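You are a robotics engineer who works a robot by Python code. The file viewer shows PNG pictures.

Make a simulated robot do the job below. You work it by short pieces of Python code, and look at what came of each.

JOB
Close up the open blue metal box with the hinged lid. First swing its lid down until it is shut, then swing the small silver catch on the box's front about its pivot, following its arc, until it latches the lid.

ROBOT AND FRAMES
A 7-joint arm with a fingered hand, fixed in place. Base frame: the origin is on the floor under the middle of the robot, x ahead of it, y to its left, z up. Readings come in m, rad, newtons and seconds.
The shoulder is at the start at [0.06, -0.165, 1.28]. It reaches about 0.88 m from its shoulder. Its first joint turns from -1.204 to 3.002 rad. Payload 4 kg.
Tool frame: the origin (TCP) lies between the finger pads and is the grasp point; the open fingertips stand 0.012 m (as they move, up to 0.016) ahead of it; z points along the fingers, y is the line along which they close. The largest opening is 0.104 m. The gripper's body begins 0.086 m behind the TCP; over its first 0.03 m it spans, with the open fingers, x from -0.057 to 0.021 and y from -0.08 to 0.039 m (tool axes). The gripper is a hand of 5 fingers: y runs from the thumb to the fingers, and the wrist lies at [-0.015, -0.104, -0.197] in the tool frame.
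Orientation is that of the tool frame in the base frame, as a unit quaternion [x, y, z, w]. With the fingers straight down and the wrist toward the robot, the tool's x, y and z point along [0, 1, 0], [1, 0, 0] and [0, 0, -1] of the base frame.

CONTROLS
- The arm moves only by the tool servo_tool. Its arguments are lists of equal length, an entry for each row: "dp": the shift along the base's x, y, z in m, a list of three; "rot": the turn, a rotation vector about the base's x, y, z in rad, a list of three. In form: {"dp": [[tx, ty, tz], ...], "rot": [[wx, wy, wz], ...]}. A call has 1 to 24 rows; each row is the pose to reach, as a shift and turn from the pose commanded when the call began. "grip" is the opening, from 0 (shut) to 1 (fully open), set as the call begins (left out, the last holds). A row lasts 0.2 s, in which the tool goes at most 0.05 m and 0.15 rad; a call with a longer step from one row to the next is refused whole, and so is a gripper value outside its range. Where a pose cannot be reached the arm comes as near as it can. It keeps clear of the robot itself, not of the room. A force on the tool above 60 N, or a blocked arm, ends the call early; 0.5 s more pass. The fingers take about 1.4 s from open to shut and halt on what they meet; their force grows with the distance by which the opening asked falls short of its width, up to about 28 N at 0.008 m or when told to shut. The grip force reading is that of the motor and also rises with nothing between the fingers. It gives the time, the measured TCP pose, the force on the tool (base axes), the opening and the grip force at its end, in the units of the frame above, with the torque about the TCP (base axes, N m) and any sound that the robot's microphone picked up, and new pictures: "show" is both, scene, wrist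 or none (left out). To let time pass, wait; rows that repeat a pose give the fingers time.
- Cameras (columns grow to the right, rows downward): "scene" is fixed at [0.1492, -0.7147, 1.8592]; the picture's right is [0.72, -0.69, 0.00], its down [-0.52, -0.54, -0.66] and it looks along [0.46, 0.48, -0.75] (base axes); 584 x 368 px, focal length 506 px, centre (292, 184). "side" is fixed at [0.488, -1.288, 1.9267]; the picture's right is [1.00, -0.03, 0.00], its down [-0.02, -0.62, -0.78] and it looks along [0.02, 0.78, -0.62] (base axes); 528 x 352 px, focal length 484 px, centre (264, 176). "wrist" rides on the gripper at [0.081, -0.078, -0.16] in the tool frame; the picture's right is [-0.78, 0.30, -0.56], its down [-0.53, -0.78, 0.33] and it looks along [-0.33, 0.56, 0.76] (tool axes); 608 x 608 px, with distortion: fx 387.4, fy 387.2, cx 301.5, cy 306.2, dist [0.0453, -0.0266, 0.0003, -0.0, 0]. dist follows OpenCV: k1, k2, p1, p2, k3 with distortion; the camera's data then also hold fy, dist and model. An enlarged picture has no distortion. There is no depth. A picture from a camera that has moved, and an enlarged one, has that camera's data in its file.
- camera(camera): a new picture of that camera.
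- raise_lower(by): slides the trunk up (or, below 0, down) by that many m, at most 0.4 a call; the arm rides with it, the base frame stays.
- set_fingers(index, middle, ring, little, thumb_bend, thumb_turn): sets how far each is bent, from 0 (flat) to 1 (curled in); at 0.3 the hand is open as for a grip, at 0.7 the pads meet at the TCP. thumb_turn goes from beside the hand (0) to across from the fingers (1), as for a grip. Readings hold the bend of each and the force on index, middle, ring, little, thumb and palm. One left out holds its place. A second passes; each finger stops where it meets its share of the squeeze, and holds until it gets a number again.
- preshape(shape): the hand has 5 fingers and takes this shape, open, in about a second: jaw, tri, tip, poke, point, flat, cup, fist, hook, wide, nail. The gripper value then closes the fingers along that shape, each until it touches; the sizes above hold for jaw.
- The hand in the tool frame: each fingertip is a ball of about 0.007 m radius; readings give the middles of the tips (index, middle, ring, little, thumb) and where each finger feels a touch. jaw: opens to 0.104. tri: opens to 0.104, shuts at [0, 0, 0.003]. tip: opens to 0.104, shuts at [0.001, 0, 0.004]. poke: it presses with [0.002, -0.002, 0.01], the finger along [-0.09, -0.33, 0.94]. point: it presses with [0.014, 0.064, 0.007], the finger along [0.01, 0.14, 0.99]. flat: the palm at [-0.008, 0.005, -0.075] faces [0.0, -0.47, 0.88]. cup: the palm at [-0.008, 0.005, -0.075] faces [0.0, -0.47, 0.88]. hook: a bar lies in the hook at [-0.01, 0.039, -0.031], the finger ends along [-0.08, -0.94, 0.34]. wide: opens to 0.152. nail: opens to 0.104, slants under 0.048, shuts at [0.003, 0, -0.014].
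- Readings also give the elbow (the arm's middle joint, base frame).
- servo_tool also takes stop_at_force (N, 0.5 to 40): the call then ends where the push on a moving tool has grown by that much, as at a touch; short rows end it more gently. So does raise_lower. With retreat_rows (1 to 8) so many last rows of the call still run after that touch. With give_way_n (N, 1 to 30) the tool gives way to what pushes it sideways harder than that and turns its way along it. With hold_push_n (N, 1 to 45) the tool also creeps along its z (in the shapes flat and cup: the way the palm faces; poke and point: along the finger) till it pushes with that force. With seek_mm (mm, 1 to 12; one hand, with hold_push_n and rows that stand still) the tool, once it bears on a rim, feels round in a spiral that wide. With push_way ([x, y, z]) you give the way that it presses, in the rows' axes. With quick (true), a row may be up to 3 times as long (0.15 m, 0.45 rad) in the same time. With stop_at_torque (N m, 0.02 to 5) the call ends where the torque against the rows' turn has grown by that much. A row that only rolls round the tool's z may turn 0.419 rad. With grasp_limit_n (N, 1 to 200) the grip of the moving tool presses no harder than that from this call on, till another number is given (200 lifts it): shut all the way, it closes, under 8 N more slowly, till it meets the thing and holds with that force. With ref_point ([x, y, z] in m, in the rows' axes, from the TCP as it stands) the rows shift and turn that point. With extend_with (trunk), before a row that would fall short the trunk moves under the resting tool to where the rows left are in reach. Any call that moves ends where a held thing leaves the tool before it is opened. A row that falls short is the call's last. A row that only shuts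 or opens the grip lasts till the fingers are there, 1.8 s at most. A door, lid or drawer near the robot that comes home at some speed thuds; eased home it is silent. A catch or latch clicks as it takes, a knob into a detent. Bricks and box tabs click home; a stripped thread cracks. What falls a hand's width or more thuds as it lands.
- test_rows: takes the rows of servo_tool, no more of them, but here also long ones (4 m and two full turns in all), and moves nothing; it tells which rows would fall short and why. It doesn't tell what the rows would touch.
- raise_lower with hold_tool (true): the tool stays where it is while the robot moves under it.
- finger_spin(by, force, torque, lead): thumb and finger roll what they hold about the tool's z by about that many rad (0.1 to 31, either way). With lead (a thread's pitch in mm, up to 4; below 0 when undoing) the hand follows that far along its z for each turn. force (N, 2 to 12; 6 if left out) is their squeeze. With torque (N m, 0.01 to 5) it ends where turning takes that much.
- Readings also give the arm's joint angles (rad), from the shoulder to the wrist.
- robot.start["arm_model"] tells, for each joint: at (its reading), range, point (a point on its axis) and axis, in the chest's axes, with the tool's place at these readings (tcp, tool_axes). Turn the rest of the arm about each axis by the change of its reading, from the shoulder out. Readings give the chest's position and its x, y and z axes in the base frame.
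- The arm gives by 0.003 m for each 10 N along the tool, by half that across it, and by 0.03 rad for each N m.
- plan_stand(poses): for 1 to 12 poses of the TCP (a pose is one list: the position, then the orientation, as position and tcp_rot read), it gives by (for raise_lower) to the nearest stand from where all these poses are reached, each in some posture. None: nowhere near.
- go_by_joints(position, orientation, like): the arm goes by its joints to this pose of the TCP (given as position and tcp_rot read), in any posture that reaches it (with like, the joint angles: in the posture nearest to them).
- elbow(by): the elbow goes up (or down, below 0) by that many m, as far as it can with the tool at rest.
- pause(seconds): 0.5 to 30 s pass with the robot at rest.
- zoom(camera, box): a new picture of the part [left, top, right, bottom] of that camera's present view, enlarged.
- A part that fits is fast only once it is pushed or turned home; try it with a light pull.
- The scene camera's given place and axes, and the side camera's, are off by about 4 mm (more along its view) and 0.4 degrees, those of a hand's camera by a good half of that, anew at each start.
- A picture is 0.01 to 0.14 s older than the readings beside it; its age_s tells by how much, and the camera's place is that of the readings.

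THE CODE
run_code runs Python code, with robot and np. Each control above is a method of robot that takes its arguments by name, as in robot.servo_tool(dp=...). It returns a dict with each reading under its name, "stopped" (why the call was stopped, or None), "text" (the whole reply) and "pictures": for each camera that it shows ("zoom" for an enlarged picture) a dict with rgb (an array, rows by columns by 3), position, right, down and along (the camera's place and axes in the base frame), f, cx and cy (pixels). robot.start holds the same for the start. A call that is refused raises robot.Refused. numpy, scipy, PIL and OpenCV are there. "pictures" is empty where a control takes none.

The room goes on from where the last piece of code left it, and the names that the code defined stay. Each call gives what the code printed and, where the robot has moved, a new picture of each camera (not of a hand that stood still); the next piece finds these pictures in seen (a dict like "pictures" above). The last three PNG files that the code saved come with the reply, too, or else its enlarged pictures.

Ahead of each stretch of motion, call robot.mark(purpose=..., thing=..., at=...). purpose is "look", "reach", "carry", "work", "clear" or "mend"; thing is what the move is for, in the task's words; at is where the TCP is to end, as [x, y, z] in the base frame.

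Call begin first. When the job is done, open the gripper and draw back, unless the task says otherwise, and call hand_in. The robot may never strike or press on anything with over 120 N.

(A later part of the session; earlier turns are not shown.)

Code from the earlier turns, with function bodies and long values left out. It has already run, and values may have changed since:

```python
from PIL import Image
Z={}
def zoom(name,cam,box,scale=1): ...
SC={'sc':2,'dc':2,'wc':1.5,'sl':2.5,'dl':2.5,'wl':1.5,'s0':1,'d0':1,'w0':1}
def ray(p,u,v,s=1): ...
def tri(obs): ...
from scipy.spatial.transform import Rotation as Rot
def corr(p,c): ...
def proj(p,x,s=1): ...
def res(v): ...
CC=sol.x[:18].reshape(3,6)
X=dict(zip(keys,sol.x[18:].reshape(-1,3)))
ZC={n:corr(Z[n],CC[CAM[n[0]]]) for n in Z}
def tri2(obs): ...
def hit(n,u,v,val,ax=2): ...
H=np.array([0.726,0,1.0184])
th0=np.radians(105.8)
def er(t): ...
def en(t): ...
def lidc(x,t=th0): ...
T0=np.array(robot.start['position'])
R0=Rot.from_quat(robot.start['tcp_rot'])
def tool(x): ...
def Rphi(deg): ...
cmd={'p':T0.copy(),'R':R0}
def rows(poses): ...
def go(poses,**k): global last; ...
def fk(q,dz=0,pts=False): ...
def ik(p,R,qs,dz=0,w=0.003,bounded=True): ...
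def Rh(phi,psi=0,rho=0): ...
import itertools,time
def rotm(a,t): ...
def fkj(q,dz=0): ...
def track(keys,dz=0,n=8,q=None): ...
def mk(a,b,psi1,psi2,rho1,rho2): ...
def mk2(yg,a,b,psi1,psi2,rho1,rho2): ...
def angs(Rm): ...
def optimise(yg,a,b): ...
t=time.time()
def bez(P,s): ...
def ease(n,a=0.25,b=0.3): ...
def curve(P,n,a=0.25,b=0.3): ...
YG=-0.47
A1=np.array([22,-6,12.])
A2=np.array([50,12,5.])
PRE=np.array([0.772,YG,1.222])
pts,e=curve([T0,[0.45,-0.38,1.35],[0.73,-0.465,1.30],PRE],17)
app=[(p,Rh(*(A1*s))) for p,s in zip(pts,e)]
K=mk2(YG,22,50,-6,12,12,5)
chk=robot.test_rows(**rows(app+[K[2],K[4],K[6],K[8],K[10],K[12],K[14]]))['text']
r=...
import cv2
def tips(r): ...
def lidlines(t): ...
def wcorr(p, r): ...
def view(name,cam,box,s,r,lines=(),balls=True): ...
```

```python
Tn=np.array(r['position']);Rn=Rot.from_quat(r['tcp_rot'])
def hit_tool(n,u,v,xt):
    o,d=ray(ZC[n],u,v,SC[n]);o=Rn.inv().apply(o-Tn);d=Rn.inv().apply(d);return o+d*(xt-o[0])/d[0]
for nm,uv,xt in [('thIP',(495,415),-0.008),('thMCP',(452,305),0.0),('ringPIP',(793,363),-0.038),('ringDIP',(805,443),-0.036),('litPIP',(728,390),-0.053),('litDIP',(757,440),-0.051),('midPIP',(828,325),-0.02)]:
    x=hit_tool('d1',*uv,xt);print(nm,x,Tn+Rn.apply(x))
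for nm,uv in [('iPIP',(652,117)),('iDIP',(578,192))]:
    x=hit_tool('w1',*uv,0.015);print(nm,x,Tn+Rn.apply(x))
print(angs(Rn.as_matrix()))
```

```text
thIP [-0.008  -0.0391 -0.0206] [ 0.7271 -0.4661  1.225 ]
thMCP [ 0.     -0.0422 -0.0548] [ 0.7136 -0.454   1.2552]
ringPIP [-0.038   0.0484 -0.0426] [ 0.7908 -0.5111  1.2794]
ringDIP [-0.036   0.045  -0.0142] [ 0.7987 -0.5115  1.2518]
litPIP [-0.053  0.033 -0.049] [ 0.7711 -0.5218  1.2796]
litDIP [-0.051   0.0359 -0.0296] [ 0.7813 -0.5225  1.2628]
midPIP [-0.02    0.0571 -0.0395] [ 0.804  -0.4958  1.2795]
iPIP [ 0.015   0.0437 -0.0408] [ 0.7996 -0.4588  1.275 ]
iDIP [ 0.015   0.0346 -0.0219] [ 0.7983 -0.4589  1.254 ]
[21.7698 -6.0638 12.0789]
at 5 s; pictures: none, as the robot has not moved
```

```python
def hand(w):
    d=(w-0.05)/2
    F=[[(0.0067,0.032+d,0.004),(0.007,0.039+.75*d,-0.016),(0.007,0.047+.35*d,-0.040)],
       [(-0.011,0.032+d,0.004),(-0.012,0.046+.7*d,-0.012),(-0.013,0.057+.3*d,-0.040)],
       [(-0.026,0.033+d,0.000),(-0.028,0.044+.7*d,-0.015),(-0.030,0.048+.3*d,-0.043)],
       [(-0.042,0.0345+d*.95,-0.012),(-0.044,0.036+.7*d,-0.030),(-0.045,0.033+.3*d,-0.049)]]
    Th=[(0.0006,-0.0324-d,0.0028),(0.0,-0.039-.6*d,-0.0206),(0,-0.041,-0.055)]
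    def samp(c,rad):
        c=np.array(c);P=[];Rr=[]
        for i in range(2):
            for s in np.linspace(0,1,8):P.append(c[i]+(c[i+1]-c[i])*s);Rr.append(rad[i]+(rad[i+1]-rad[i])*s)
        return np.array(P),np.array(Rr)
    fs=[samp(c,[0.007,0.0072,0.008]) for c in F]
    return (np.vstack([a for a,b in fs]),np.concatenate([b for a,b in fs])),samp(Th,[0.007,0.0085,0.0105]),np.array([c[0] for c in F]+[Th[0]])
LID=[(0.004,0.168,0.024,0.026),(0.166,0.168,0,0.026),(0.168,0.180,0,0.006)]
def rd(P,rects):
    return np.min([np.hypot(np.maximum(0,np.maximum(a-P[:,0],P[:,0]-b)),np.maximum(0,np.maximum(c-P[:,1],P[:,1]-d))) for a,b,c,d in rects],axis=0)
def clear(p,R,w,t):
    (F,fr),(Th,tr),_=hand(w);out=[]
    for P,rr in [(F,fr),(Th,tr)]:
        W=p+R.apply(P)-H;out.append((rd(np.c_[W@er(t),W@en(t)],LID)-rr).min())
    W=p+R.apply(Th);out.append((rd(W[:,[0,2]],[(0.5578,0.56,0.96,1.0178)])-tr).min())
    W=p+R.apply(F);out.append(0.851-(W[:,0]+fr).max())
    return np.array(out)
def Aof(t):
    s=1-t/th0;return A1+(A2-A1)*np.array([np.clip(s,0,1)**1.5,s,s])
def pose_f(t,w,rf,gap=0):
    R=Rh(*Aof(t));tp=R.apply(hand(w)[2]);n=0.075
    while True:
        p=H+er(t)*rf+en(t)*n-tp[0];p[1]=YG
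        if clear(p,R,w,t)[0]<gap or n<0.02:return p,R
        n-=0.0005
for w in [0.036,0.045]:
    print('w',w)
    for td in [105.8,95,85,75,65,55,45,35,25,15,8,0]:
        t=np.radians(td);p,R=pose_f(t,w,0.147);tp=p+R.apply(hand(w)[2])
        tt=t
        while clear(p,R,w,tt)[1]>0 and tt>-0.3:tt-=0.003
        print(td,Aof(t).round(0),p,'clear',(clear(p,R,w,t)*1000).round(1),'play deg',round(np.degrees(t-tt),1),'thumb',lidc(tp[4],t),'little',lidc(tp[3],t))
```

```text
w 0.036
105.8 [22. -6. 12.] [ 0.7958 -0.47    1.1383] clear [ -0.2  -0.1 225.   15.7] play deg 0.0 thumb [0.1166 0.0171] little [0.1591 0.0389]
95 [23. -4. 11.] [ 0.7637 -0.47    1.1542] clear [ -0.4  11.7 208.5  48.2] play deg 5.5 thumb [0.1241 0.0053] little [0.161  0.0354]
85 [24. -2. 11.] [ 0.7338 -0.47    1.1619] clear [ -0.2  15.4 191.7  79.2] play deg 6.0 thumb [ 0.1311 -0.0021] little [0.162  0.0342]
75 [26. -1. 10.] [ 0.7036 -0.47    1.1634] clear [ -0.1  13.8 172.6 110.9] play deg 5.2 thumb [ 0.1381 -0.0079] little [0.1622 0.0332]
65 [29.  1.  9.] [ 0.6747 -0.47    1.1592] clear [ -0.   11.8 151.1 140.8] play deg 4.5 thumb [ 0.145  -0.0117] little [0.1618 0.033 ]
55 [31.  3.  9.] [ 0.6476 -0.47    1.1497] clear [ -0.3  10.3 127.8 168.8] play deg 3.8 thumb [ 0.1515 -0.0141] little [0.161  0.0329]
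45 [34.  4.  8.] [ 0.6242 -0.47    1.1365] clear [ -0.2   7.6 104.9 193.3] play deg 2.8 thumb [ 0.1578 -0.0136] little [0.1598 0.0344]
35 [37.  6.  7.] [ 0.6034 -0.47    1.1191] clear [ -0.4   5.6  80.8 215.4] play deg 1.9 thumb [ 0.1636 -0.0125] little [0.1583 0.0356]
25 [41.  8.  7.] [ 0.5861 -0.47    1.0986] clear [ -0.3   2.2  56.3 234.1] play deg 0.9 thumb [ 0.169  -0.0103] little [0.1566 0.0368]
15 [44.  9.  6.] [ 0.5727 -0.47    1.0757] clear [ -0.1  -1.3  31.8 249.1] play deg 0.0 thumb [ 0.1738 -0.0071] little [0.1548 0.038 ]
8 [47. 11.  6.] [ 0.5657 -0.47    1.058 ] clear [ -0.3  -3.   14.7 257.4] play deg 0.0 thumb [ 0.177 -0.005] little [0.1536 0.0384]
0 [50. 12.  5.] [ 0.5603 -0.47    1.0373] clear [ -0.   -5.1   5.  263.2] play deg 0.0 thumb [ 0.1802 -0.0018] little [0.1521 0.039 ]
w 0.045
105.8 [22. -6. 12.] [ 0.7932 -0.47    1.1362] clear [ -0.1   5.2 219.3  17.1] play deg 2.8 thumb [0.111  0.0118] little [0.1589 0.0402]
95 [23. -4. 11.] [ 0.7607 -0.47    1.1523] clear [ -0.4  18.4 202.5  50.1] play deg 8.8 thumb [ 0.1199 -0.0014] little [0.1609 0.0362]
85 [24. -2. 11.] [ 0.7303 -0.47    1.1601] clear [ -0.4  21.5 185.3  81.2] play deg 7.9 thumb [ 0.1281 -0.0099] little [0.1619 0.0345]
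75 [26. -1. 10.] [ 0.7002 -0.47    1.1616] clear [ -0.1  20.5 165.3 111.9] play deg 7.4 thumb [ 0.1364 -0.0161] little [0.1622 0.0335]
65 [29.  1.  9.] [ 0.6708 -0.47    1.1571] clear [ -0.3  19.3 143.1 142. ] play deg 7.0 thumb [ 0.1444 -0.0206] little [0.1618 0.0327]
55 [31.  3.  9.] [ 0.6438 -0.47    1.1474] clear [ -0.3  18.2 120.1 170. ] play deg 6.4 thumb [ 0.1522 -0.0229] little [0.161  0.0327]
45 [34.  4.  8.] [ 0.6204 -0.47    1.134 ] clear [ -0.2  15.8  97.5 194.4] play deg 5.3 thumb [ 0.1595 -0.0224] little [0.1598 0.0342]
35 [37.  6.  7.] [ 0.5998 -0.47    1.1165] clear [ -0.4  13.2  73.8 216.5] play deg 4.3 thumb [ 0.1664 -0.021 ] little [0.1584 0.0353]
25 [41.  8.  7.] [ 0.5827 -0.47    1.0958] clear [ -0.3   9.9  50.  235.1] play deg 3.3 thumb [ 0.1728 -0.0184] little [0.1567 0.0366]
15 [44.  9.  6.] [ 0.5695 -0.47    1.0727] clear [ -0.1   6.8  26.6 250. ] play deg 2.4 thumb [ 0.1786 -0.0147] little [0.155  0.0379]
8 [47. 11.  6.] [ 0.5626 -0.47    1.0548] clear [ -0.3   5.3  12.7 257.4] play deg 1.9 thumb [ 0.1823 -0.0122] little [0.1537 0.0382]
0 [50. 12.  5.] [ 0.5574 -0.47    1.0339] clear [ -0.    3.6  10.9 263.2] play deg 1.7 thumb [ 0.1861 -0.0086] little [0.1523 0.0388]
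at 5 s; pictures: none, as the robot has not moved
```

```python
W1=0.044
pe,Re=pose_f(th0,0.05,0.150,gap=0.002);print(pe)
pts,e=curve([PRE,[0.785,YG,1.203],[0.803,YG,1.175],pe],7,0.3,0.4)
desc=[(p,Re) for p in pts]
for p,R in desc:print(p,(clear(p,R,0.05,th0)*1000).round(1))
ss=np.linspace(0,1,40);print(np.min([clear(bez([PRE,[0.785,YG,1.203],[0.803,YG,1.175],pe],s),Re,0.05,th0) for s in ss],axis=0)*1000)
def swing_pose(t):
    s=1-t/th0
    return pose_f(t,W1,0.150-0.008*s**2)
e=ease(20,0.15,0.25);TS=th0+(np.radians(18)-th0)*e
sw=[swing_pose(t) for t in TS]
fin=[swing_pose(np.radians(x)) for x in [9,0]]
print(robot.test_rows(**rows(desc+sw[1::2]+fin+K[11:15]))['text'])
```

```text
[ 0.7928 -0.47    1.1378]
[ 0.7755 -0.47    1.2168] [ 35.2  22.3 255.7  34.2]
[ 0.7835 -0.47    1.2037] [ 30.7  10.9 252.6  26.2]
[ 0.7906 -0.47    1.1882] [ 25.3   2.9 247.7  19.1]
[ 0.7949 -0.47    1.1718] [ 17.8   8.7 240.2  14.8]
[ 0.7957 -0.47    1.155 ] [ 10.3   9.9 230.5  14. ]
[ 0.7939 -0.47    1.1424] [  4.4   8.2 221.9  15.8]
[ 0.7928 -0.47    1.1378] [  1.8   8.  218.4  16.9]
[  1.8363   2.7891 218.3947  13.8841]
every row is in reach
fingertips at the last pose, as now bent (base frame): [[0.599, -0.425, 1.103], [0.601, -0.442, 1.1], [0.6, -0.458, 1.1], [0.593, -0.475, 1.105], [0.556, -0.426, 1.054]]
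at 5 s; pictures: scene, wrist, side
```

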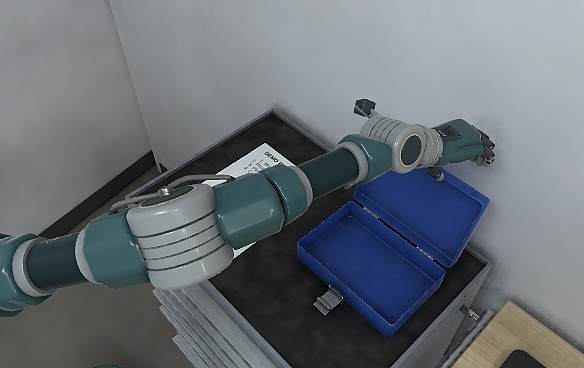

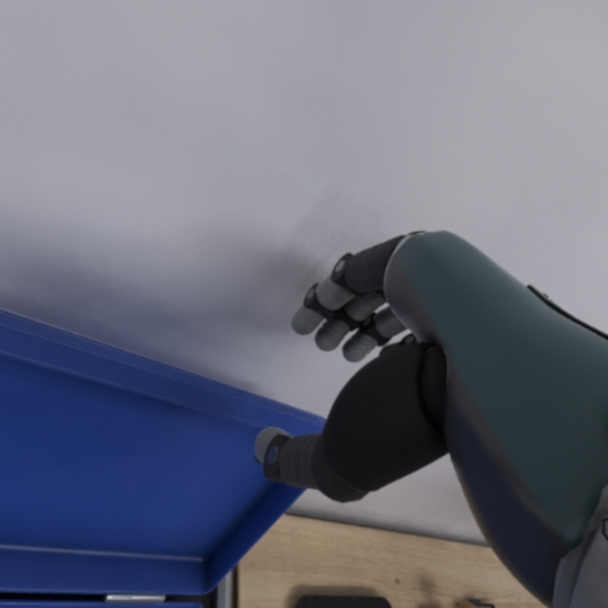

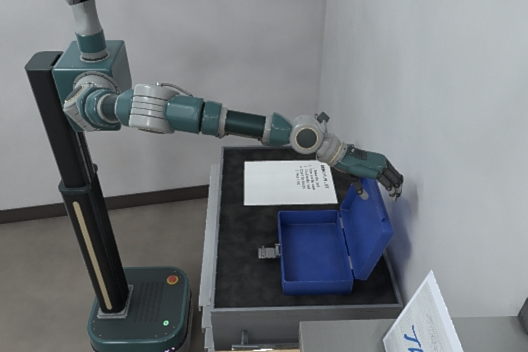

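```python
CP=[PRE,[0.777,YG,1.200],[0.795,YG,1.172],pe]
pts,e=curve(CP,7,0.3,0.4);desc=[(p,Re) for p in pts]
cl=np.array([clear(bez(CP,s),Re,0.05,th0) for s in ss])*1000;print(cl[::4].round(1))
chk=robot.test_rows(**rows(desc+sw[1::2]+fin+K[11:15]))['text'];print(chk)
if chk.startswith('every') and cl[:,1].min()>6:
    robot.mark(purpose='reach',thing='lid of the blue metal box',at=pe.tolist())
    r=go(desc)
    view('d2','side',[330,150,430,260],2.5,r,lidlines(th0))
    view('s2','scene',[400,120,520,240],2.5,r,lidlines(th0))
```

```text
[[ 38.1  27.5 256.9  37.7]
 [ 32.8  23.2 253.3  35.8]
 [ 28.4  18.8 250.1  33.2]
 [ 25.1  13.9 247.1  30.3]
 [ 22.5   9.8 244.   27.3]
 [ 18.3   9.8 240.7  24.2]
 [ 14.1  12.6 236.9  21.4]
 [ 11.3  15.9 232.8  19.1]
 [  7.5  13.4 228.1  17.5]
 [  4.6  10.  222.9  16.7]]
every row is in reach
fingertips at the last pose, as now bent (base frame): [[0.599, -0.425, 1.103], [0.601, -0.442, 1.1], [0.6, -0.458, 1.1], [0.593, -0.475, 1.105], [0.556, -0.426, 1.054]]
t: 6.5
position: [0.7935, -0.467, 1.1384]
tcp_rot: [0.769, 0.609, 0.114, 0.159]
ft_force: [-0.3, 0.7, 0.2]
torque: [-0.01, -0.01, 0.0]
opening: 0.0496
finger_force: 0.0
shape: jaw
bend: [0.51, 0.51, 0.5, 0.51, 0.51, 1.0]
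finger forces: [0.0, 0.0, 0.0, 0.0, 0.0, 0.0]
fingertips: [[0.0067, 0.032, 0.004], [-0.0109, 0.0318, 0.0038], [-0.0261, 0.0331, 0.0002], [-0.0423, 0.0345, -0.0122], [0.0006, -0.0324, 0.0028]]
joint angles: [-1.148, 2.508, 0.358, 0.817, -0.777, 0.188, -2.993]
elbow: [0.32, -0.3597, 1.3759]
joints allow a turn about the tool's z of: [0.0, 0.0]
trunk travel left (down, up): [-0.775, 0.135]
chest position: [0.004, -0.0052, 1.2795]
chest axes: [[1.0, 0.0, -0.0033], [0.0, 1.0, 0.0035], [0.0033, -0.0035, 1.0]]
at 6 s; pictures: scene, wrist, side, d2.png, s2.png
```

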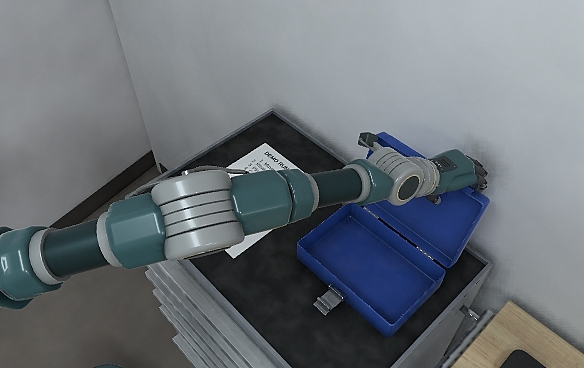

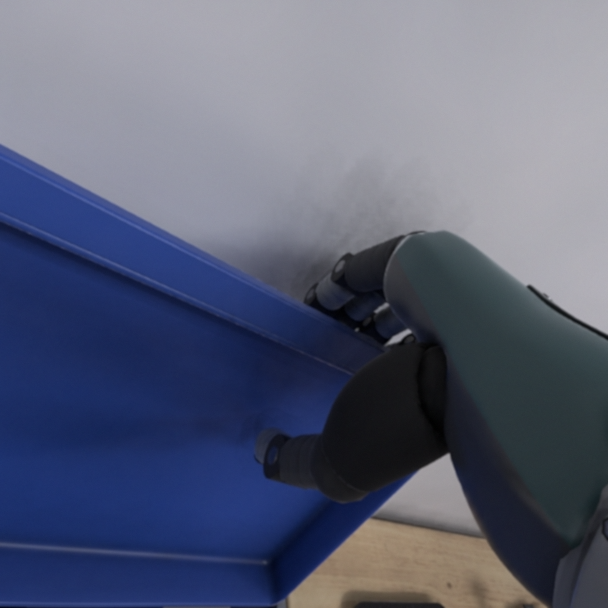

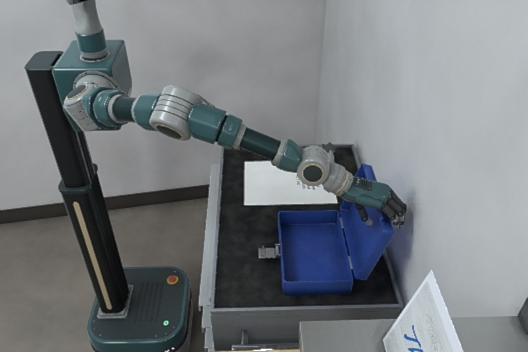

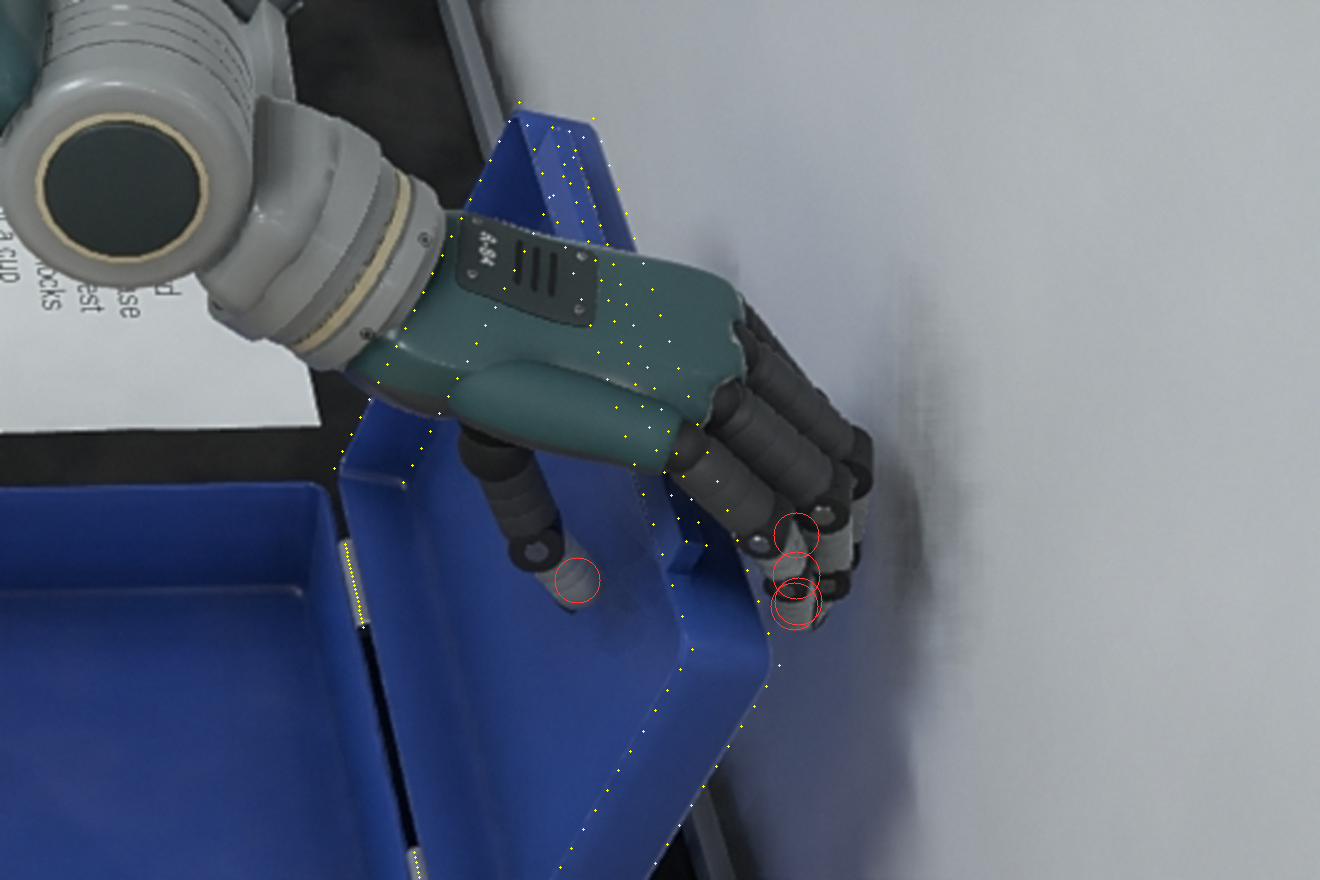

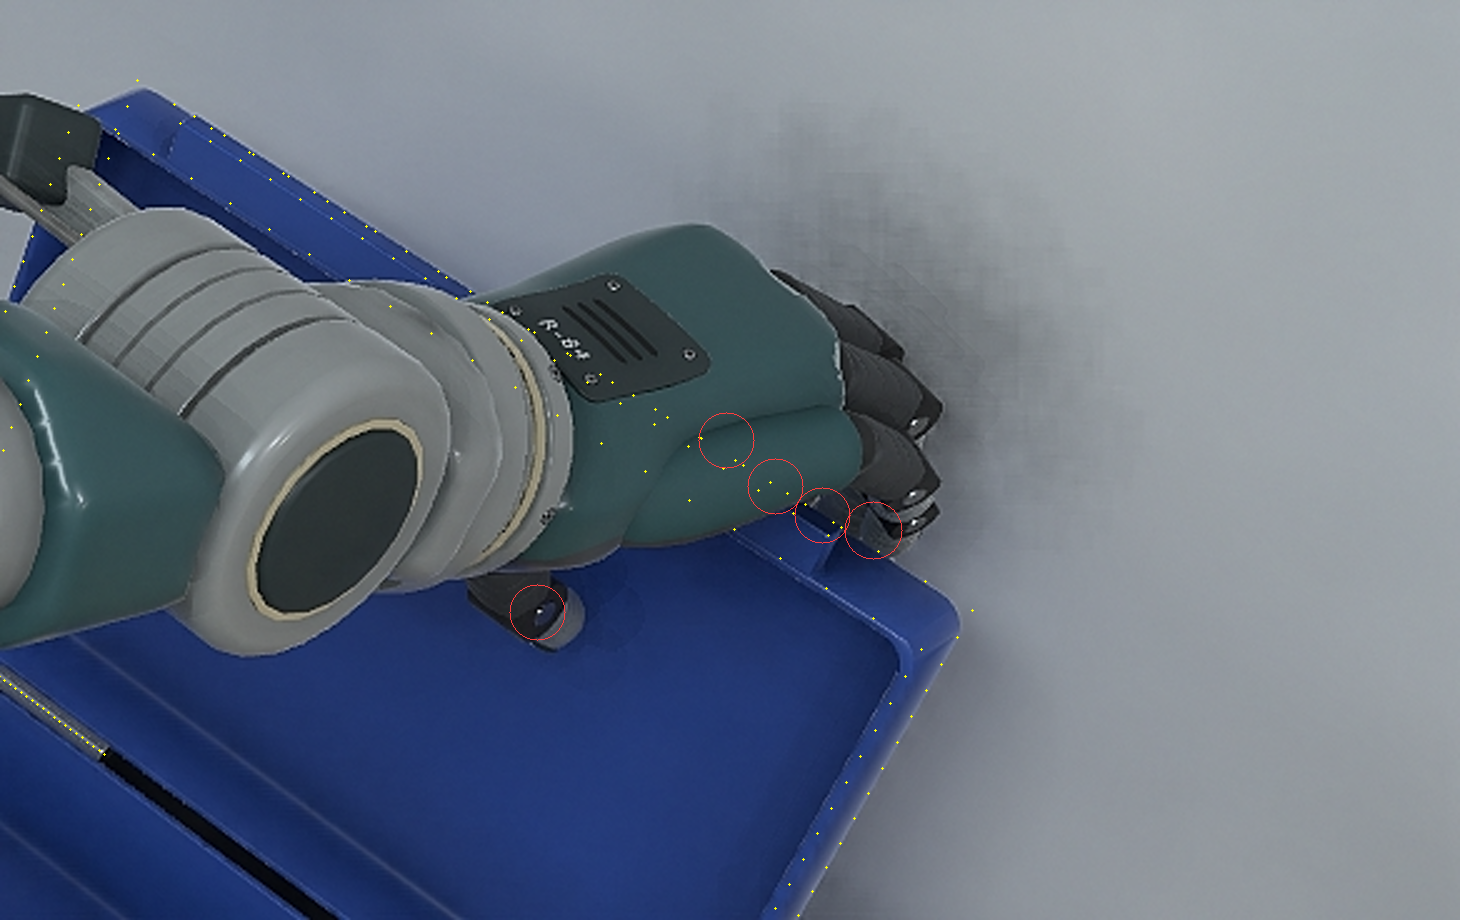

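```python
e=ease(20,0.15,0.25);TS=th0+(np.radians(20)-th0)*e
sw=[swing_pose(t) for t in TS]
print(np.array([p for p,R in sw]))
chk=robot.test_rows(**rows(sw+[fin[1],K[12],K[13],K[14]]))['text'];print(chk)
if chk.startswith('every'):
    robot.mark(purpose='work',thing='lid of the blue metal box',at=sw[-1][0].tolist())
    r=go(sw,grip=W1/0.104)
    view('d3','side',[240,170,380,300],2.5,r,lidlines(TS[-1]))
    view('s3','scene',[280,190,460,345],2.5,r,lidlines(TS[-1]))
```

```text
[[ 0.7887 -0.47    1.1422]
 [ 0.778  -0.47    1.1479]
 [ 0.7637 -0.47    1.1543]
 [ 0.7485 -0.47    1.1592]
 [ 0.7334 -0.47    1.1624]
 [ 0.7182 -0.47    1.1641]
 [ 0.7029 -0.47    1.1641]
 [ 0.6882 -0.47    1.1627]
 [ 0.6737 -0.47    1.1598]
 [ 0.6596 -0.47    1.1555]
 [ 0.6465 -0.47    1.1501]
 [ 0.6343 -0.47    1.1437]
 [ 0.6228 -0.47    1.1361]
 [ 0.6124 -0.47    1.1279]
 [ 0.6025 -0.47    1.1184]
 [ 0.5939 -0.47    1.1085]
 [ 0.5869 -0.47    1.0989]
 [ 0.5819 -0.47    1.091 ]
 [ 0.579  -0.47    1.0857]
 [ 0.578  -0.47    1.0838]]
every row is in reach
fingertips at the last pose, as now bent (base frame): [[0.599, -0.425, 1.103], [0.601, -0.442, 1.1], [0.6, -0.458, 1.1], [0.593, -0.475, 1.105], [0.556, -0.426, 1.054]]
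t: 10.9
position: [0.5778, -0.4683, 1.0839]
tcp_rot: [0.676, 0.64, 0.312, 0.187]
ft_force: [-1.6, 0.8, -1.1]
torque: [-0.02, -0.04, -0.04]
opening: 0.0441
finger_force: 0.1
shape: jaw
bend: [0.53, 0.53, 0.53, 0.53, 0.53, 1.0]
finger forces: [0.1, 0.1, 0.0, 0.0, 1.8, 0.0]
fingertips: [[0.0057, 0.0293, 0.0043], [-0.0111, 0.0286, 0.0043], [-0.0278, 0.0302, -0.0004], [-0.0424, 0.0313, -0.0113], [-0.0005, -0.0304, 0.0028]]
touch: [-, -, -, -, [0.0005, -0.0259, -0.005]]
joint angles: [-0.572, 2.091, -0.321, 1.696, -1.206, -0.726, -2.841]
elbow: [0.1661, -0.4647, 1.4049]
joints allow a turn about the tool's z of: [1.571, -1.92]
trunk travel left (down, up): [-0.775, 0.135]
chest position: [0.0025, -0.0062, 1.2799]
chest axes: [[1.0, 0.0, -0.0019], [0.0, 1.0, 0.0043], [0.0019, -0.0043, 1.0]]
at 11 s; pictures: scene, wrist, side, d3.png, s3.png
```

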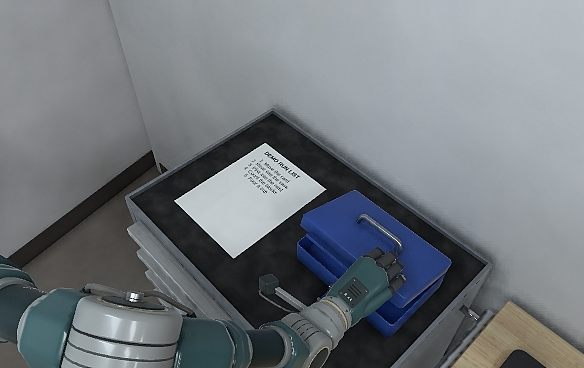

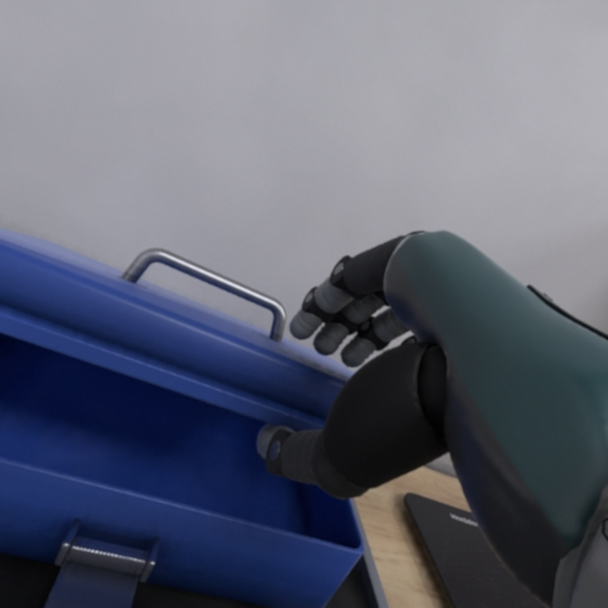

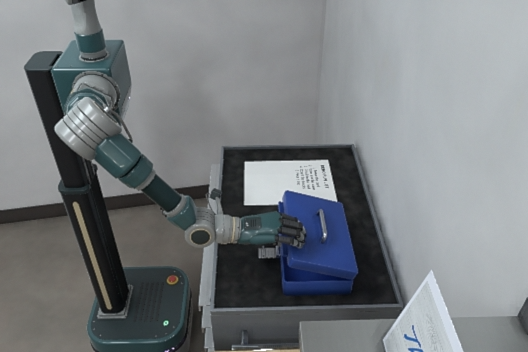

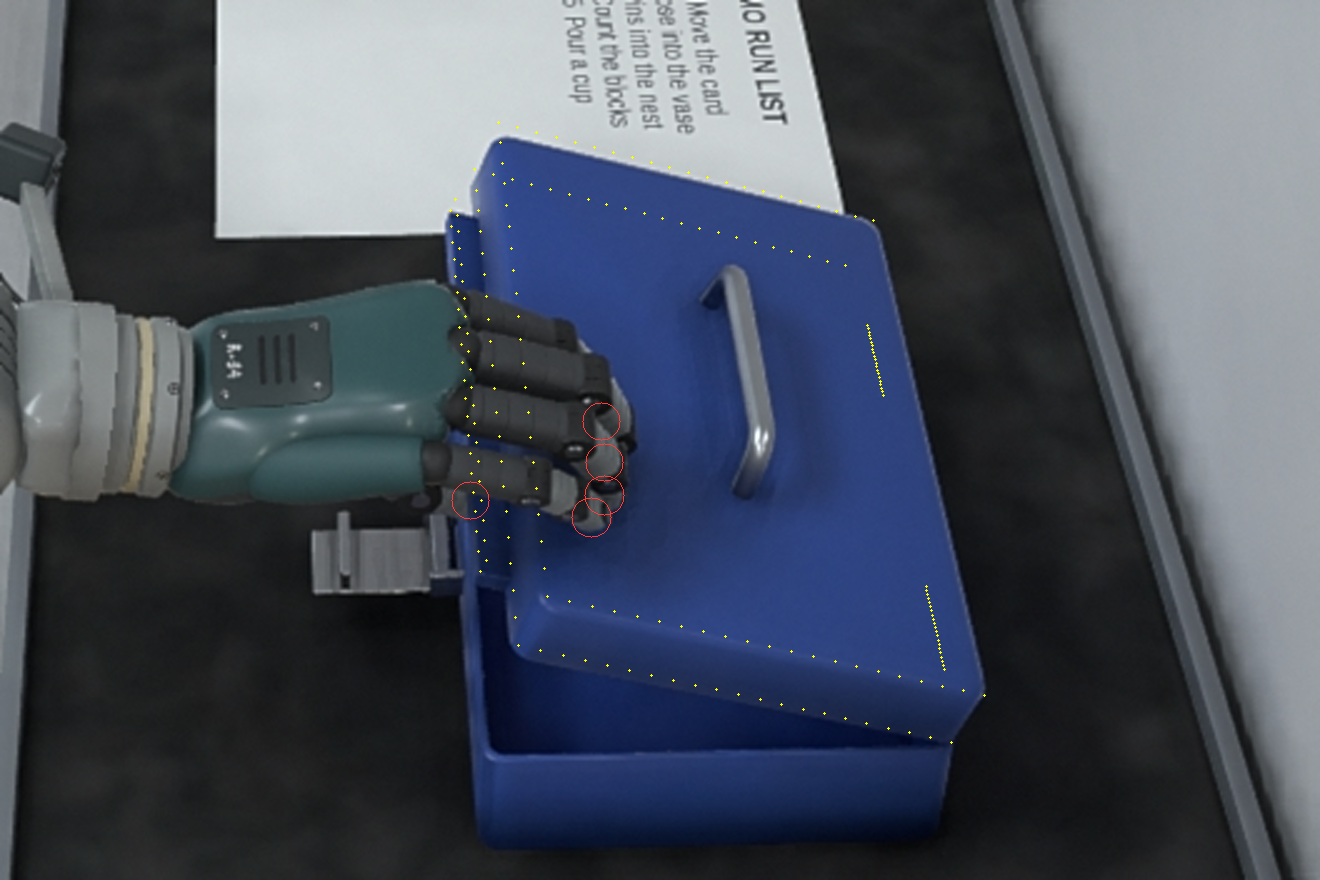

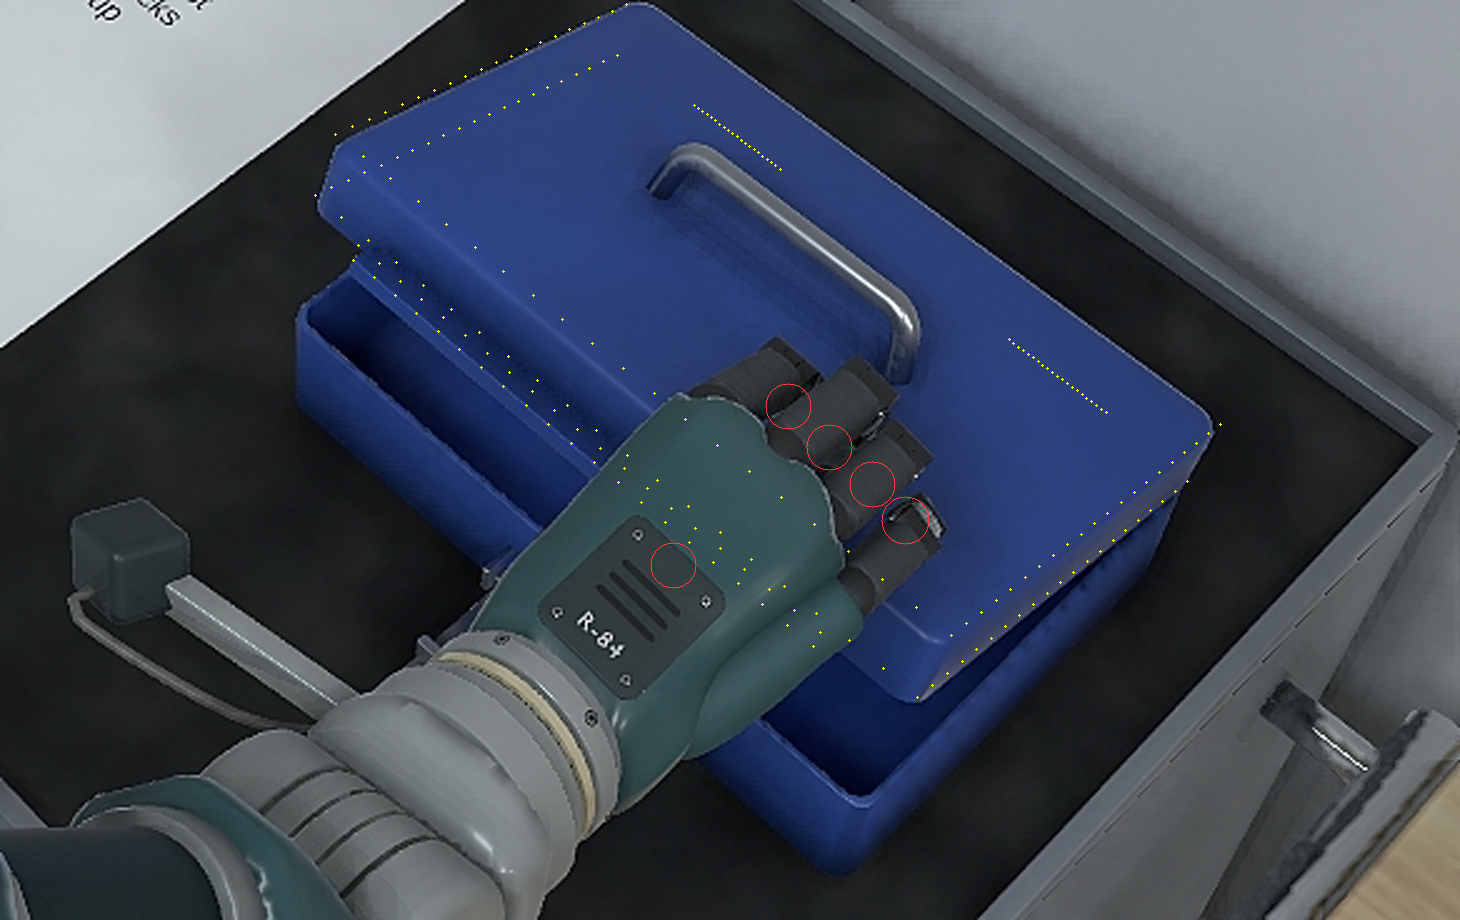

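```python
Tn=np.array(r['position']);Rn=Rot.from_quat(r['tcp_rot'])
c=Tn+Rn.apply(r['touch'][4]);d=c-H;print('touch',c,'r',np.hypot(d[0],d[2]),'angle',np.degrees(np.arctan2(d[2],-d[0])));print(tips(r))
tl=np.arctan2(d[2],-d[0])
CL=[(X['tipL'],X['tipR']),(X['hookL'],X['hookR']),(X['brL'],X['brLw']),(X['brR'],X['brRw']),(np.array([0.5578,-0.30,1.0178]),np.array([0.5578,-0.546,1.0178]))]
view('w3','wrist',[0,230,378,608],2,r,lidlines(tl)+CL)
view('d4','side',[250,215,320,275],2,r,lidlines(tl)+CL)
print('handle',tri2([('d3',735,275),('s3',692,153)]),tri2([('d3',762,440),('s3',905,305)]))
```

```text
touch [ 0.5551 -0.4657  1.0708] r 0.17876604505397214 angle 17.030248364688756
[[ 0.6025 -0.4653  1.1009]
 [ 0.6022 -0.4817  1.0974]
 [ 0.6006 -0.499   1.0988]
 [ 0.5944 -0.5151  1.1049]
 [ 0.5569 -0.465   1.0619]]
handle (array([ 0.662 , -0.3771,  1.0886]), array([0.2, 0.2])) (array([ 0.6619, -0.464 ,  1.0902]), array([1.8, 1.8]))
at 11 s; pictures: w3.png, d4.png
```

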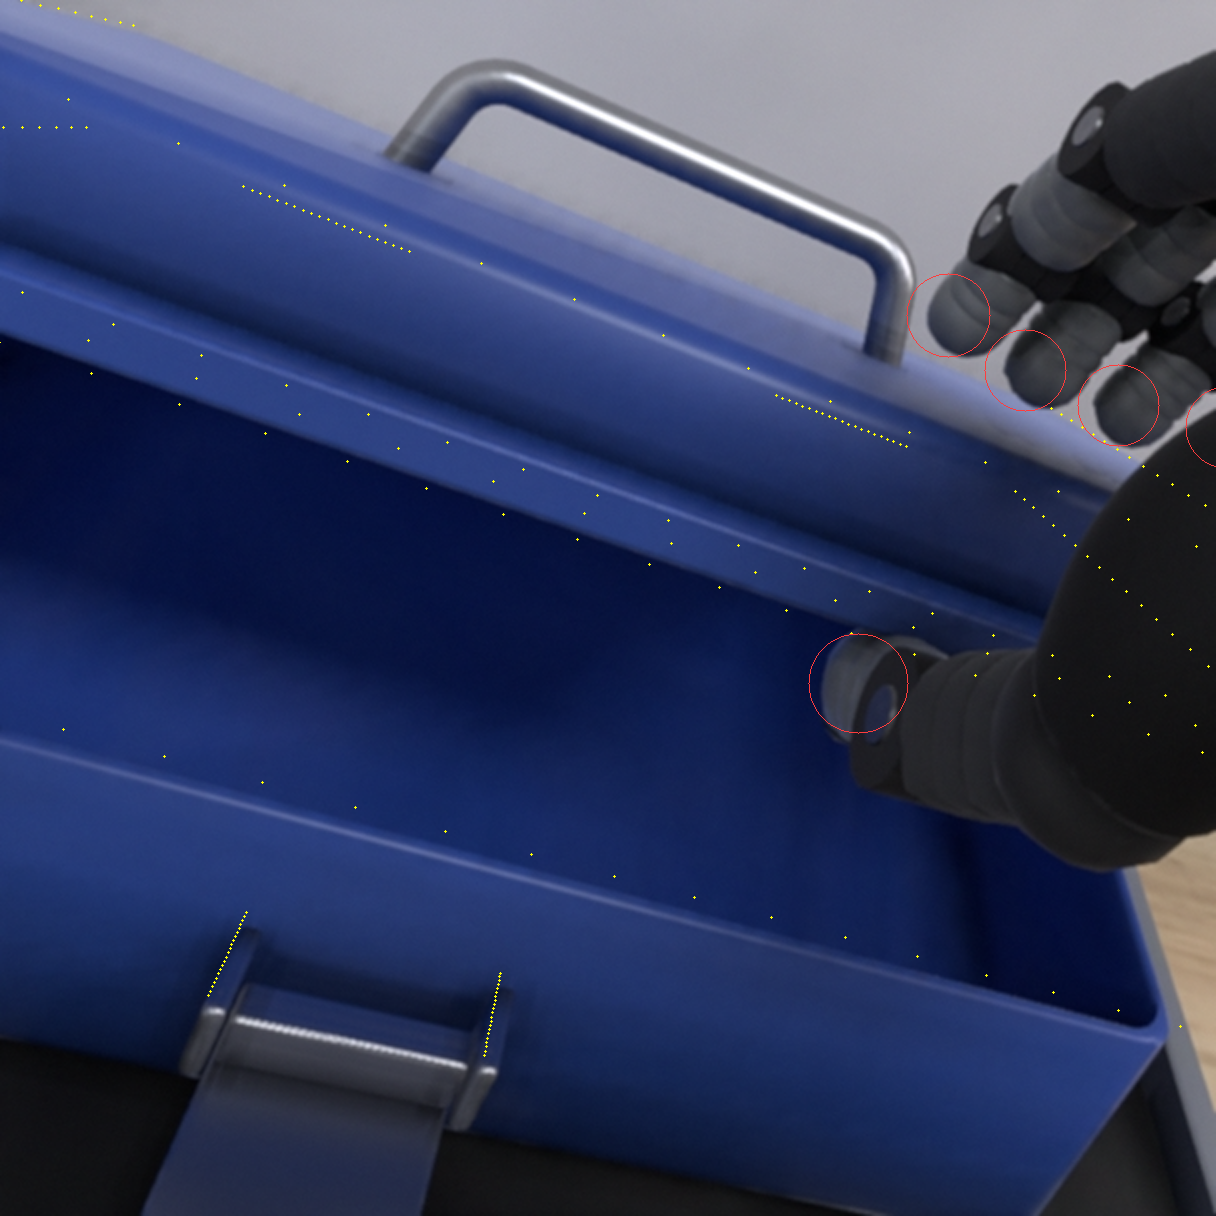

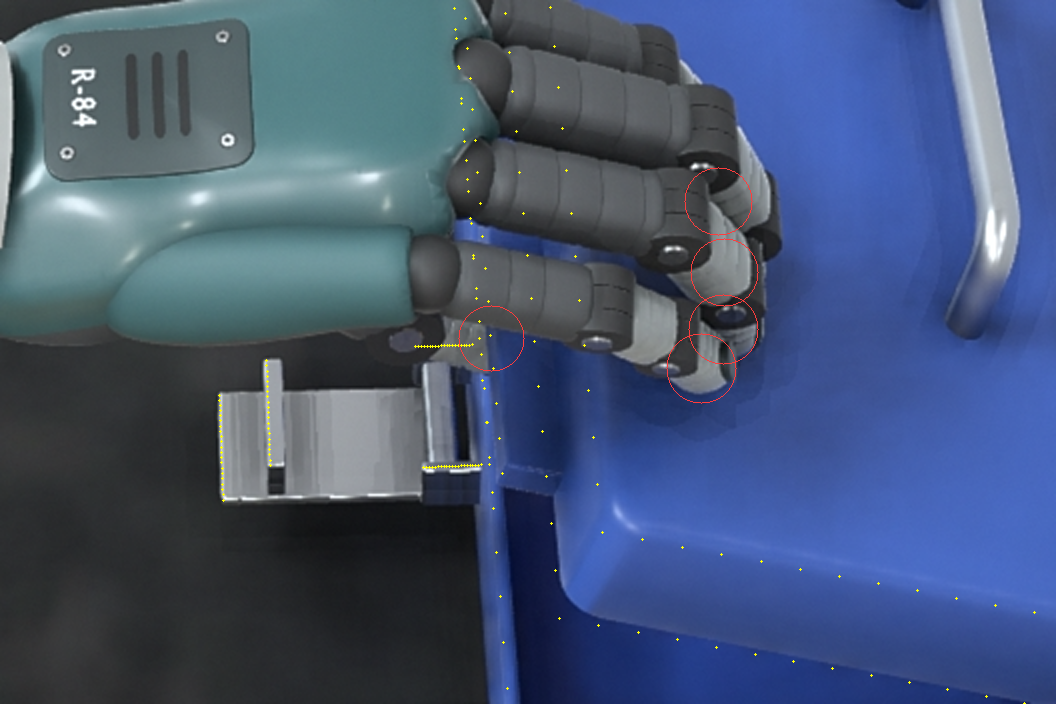

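```python
H=np.array([0.726,0,1.0166])
Aa=Aof(TS[-1]);Ab=np.array([52,12,5.]);thT=np.array(r['fingertips'][4])
ta=cmd['p']+cmd['R'].apply(thT);print(ta)
tb=np.array([0.5473,-0.465,1.0055])
pts,e=curve([ta,[0.5505,ta[1],1.044],[0.5473,-0.465,1.026],tb],9,0.2,0.6)
low=[]
for p,s in zip(pts,e):
    R=Rh(*(Aa+(Ab-Aa)*s));P=p-R.apply(thT);low.append((P,R))
    tt=0.5
    while clear(P,R,0.0455,tt)[0]<0 or clear(P,R,0.0455,tt)[1]>0:
        tt-=0.002
        if tt<0:break
    print(p,P,'lid',round(np.degrees(tt),1),(clear(P,R,0.044,max(tt,0))*1000).round(1))
Rc=Rh(56,12,5);thO=np.array([0,-0.0545,0.002])
look=[(np.array(x)-Rc.apply(thO),Rc) for x in [(0.5,-0.46,0.995),(0.488,-0.4215,0.972),(0.503,-0.4215,0.985),(0.515,-0.4215,1.015),(0.537,-0.4215,1.03),(0.48,-0.4215,1.08)]]
chk=robot.test_rows(**rows(low+look))['text'];print(chk)
```

```text
[ 0.5572 -0.4668  1.0617]
[ 0.5559 -0.4667  1.0582] [ 0.5765 -0.4699  1.0805] lid 16.6 [  6.3  -0.9  34.2 242.8]
[ 0.5533 -0.4665  1.05  ] [ 0.5733 -0.4697  1.0728] lid 13.9 [  5.3  -0.7  26.3 246.6]
[ 0.5511 -0.4662  1.0413] [ 0.5705 -0.4692  1.0647] lid 10.9 [  4.7  -0.8  18.2 249.7]
[ 0.5494 -0.4658  1.0326] [ 0.5682 -0.4687  1.0565] lid 7.9 [  4.   -0.9  10.5 252.3]
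[ 0.5482 -0.4654  1.024 ] [ 0.5664 -0.4683  1.0484] lid 5.2 [  3.   -0.7   4.5 254.4]
[ 0.5476 -0.4652  1.0165] [ 0.5653 -0.4679  1.0412] lid 2.6 [  2.4  -0.9   2.6 255.8]
[ 0.5474 -0.465   1.0106] [ 0.5646 -0.4678  1.0356] lid 0.8 [  1.6  -0.7   2.9 256.7]
[ 0.5473 -0.465   1.0068] [ 0.5643 -0.4677  1.032 ] lid -0.0 [  0.2   0.6   3.  257.2]
[ 0.5473 -0.465   1.0055] [ 0.5642 -0.4677  1.0308] lid -0.0 [ -0.9   1.7   3.  257.3]
every row is in reach
fingertips at the last pose, as now bent (base frame): [[0.529, -0.421, 1.149], [0.531, -0.438, 1.145], [0.531, -0.455, 1.145], [0.524, -0.473, 1.151], [0.495, -0.422, 1.1]]
at 11 s; pictures: scene, wrist, side
```

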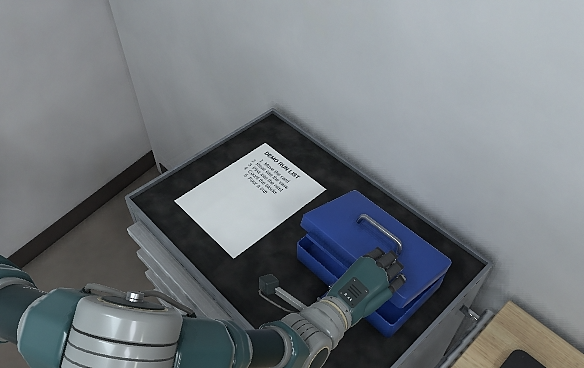

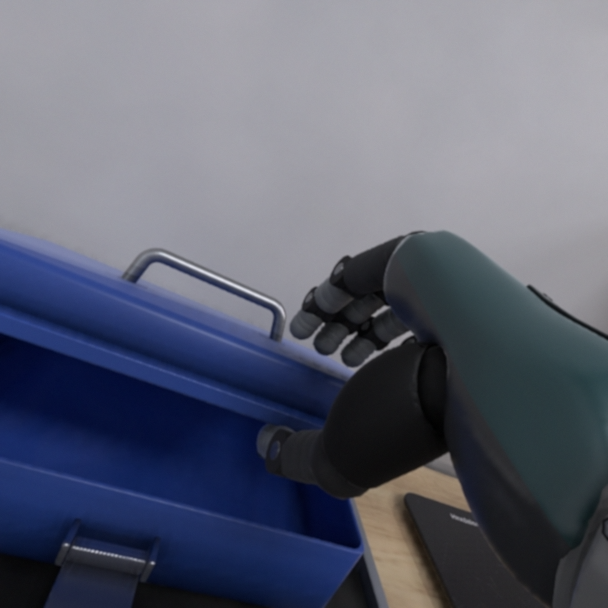

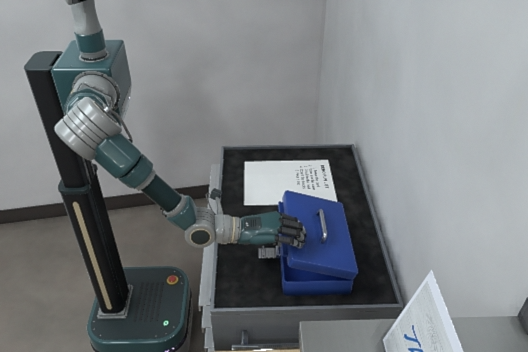

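```python
robot.mark(purpose='work',thing='lid of the blue metal box',at=low[-1][0].tolist())
r=go(low)
print(tips(r))
view('w4','wrist',[0,230,378,608],2,r,lidlines(0))
view('d5','side',[240,190,380,305],2.5,r,[],False)
view('s5','scene',[280,190,460,345],2.5,r,[],False)
```

```text
t: 13.0
position: [0.5642, -0.4664, 1.0303]
tcp_rot: [0.63, 0.637, 0.384, 0.224]
ft_force: [-1.0, -0.2, -1.5]
torque: [-0.04, -0.03, -0.01]
opening: 0.0445
finger_force: 0.0
shape: jaw
bend: [0.53, 0.53, 0.53, 0.53, 0.53, 1.0]
finger forces: [0.0, 0.1, 0.2, 0.0, 1.4, 0.0]
fingertips: [[0.0057, 0.0293, 0.0043], [-0.0111, 0.0286, 0.0043], [-0.0278, 0.0302, -0.0004], [-0.0424, 0.0313, -0.0113], [-0.0005, -0.0304, 0.0028]]
touch: [-, -, -, -, [0.0009, -0.0253, -0.0031]]
joint angles: [-0.93, 1.909, -0.045, 1.576, -1.381, -0.962, -2.855]
elbow: [0.1615, -0.488, 1.331]
joints allow a turn about the tool's z of: [2.094, -1.222]
trunk travel left (down, up): [-0.775, 0.135]
chest position: [0.0022, -0.0064, 1.2799]
chest axes: [[1.0, -0.0001, -0.0017], [0.0001, 1.0, 0.0045], [0.0016, -0.0045, 1.0]]
heard: thud
[[ 0.5854 -0.4625  1.0514]
 [ 0.5867 -0.4789  1.0476]
 [ 0.5859 -0.4962  1.0483]
 [ 0.5797 -0.5128  1.0529]
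 [ 0.5472 -0.4636  1.0051]]
at 13 s; pictures: scene, wrist, side, w4.png, d5.png, s5.png
```

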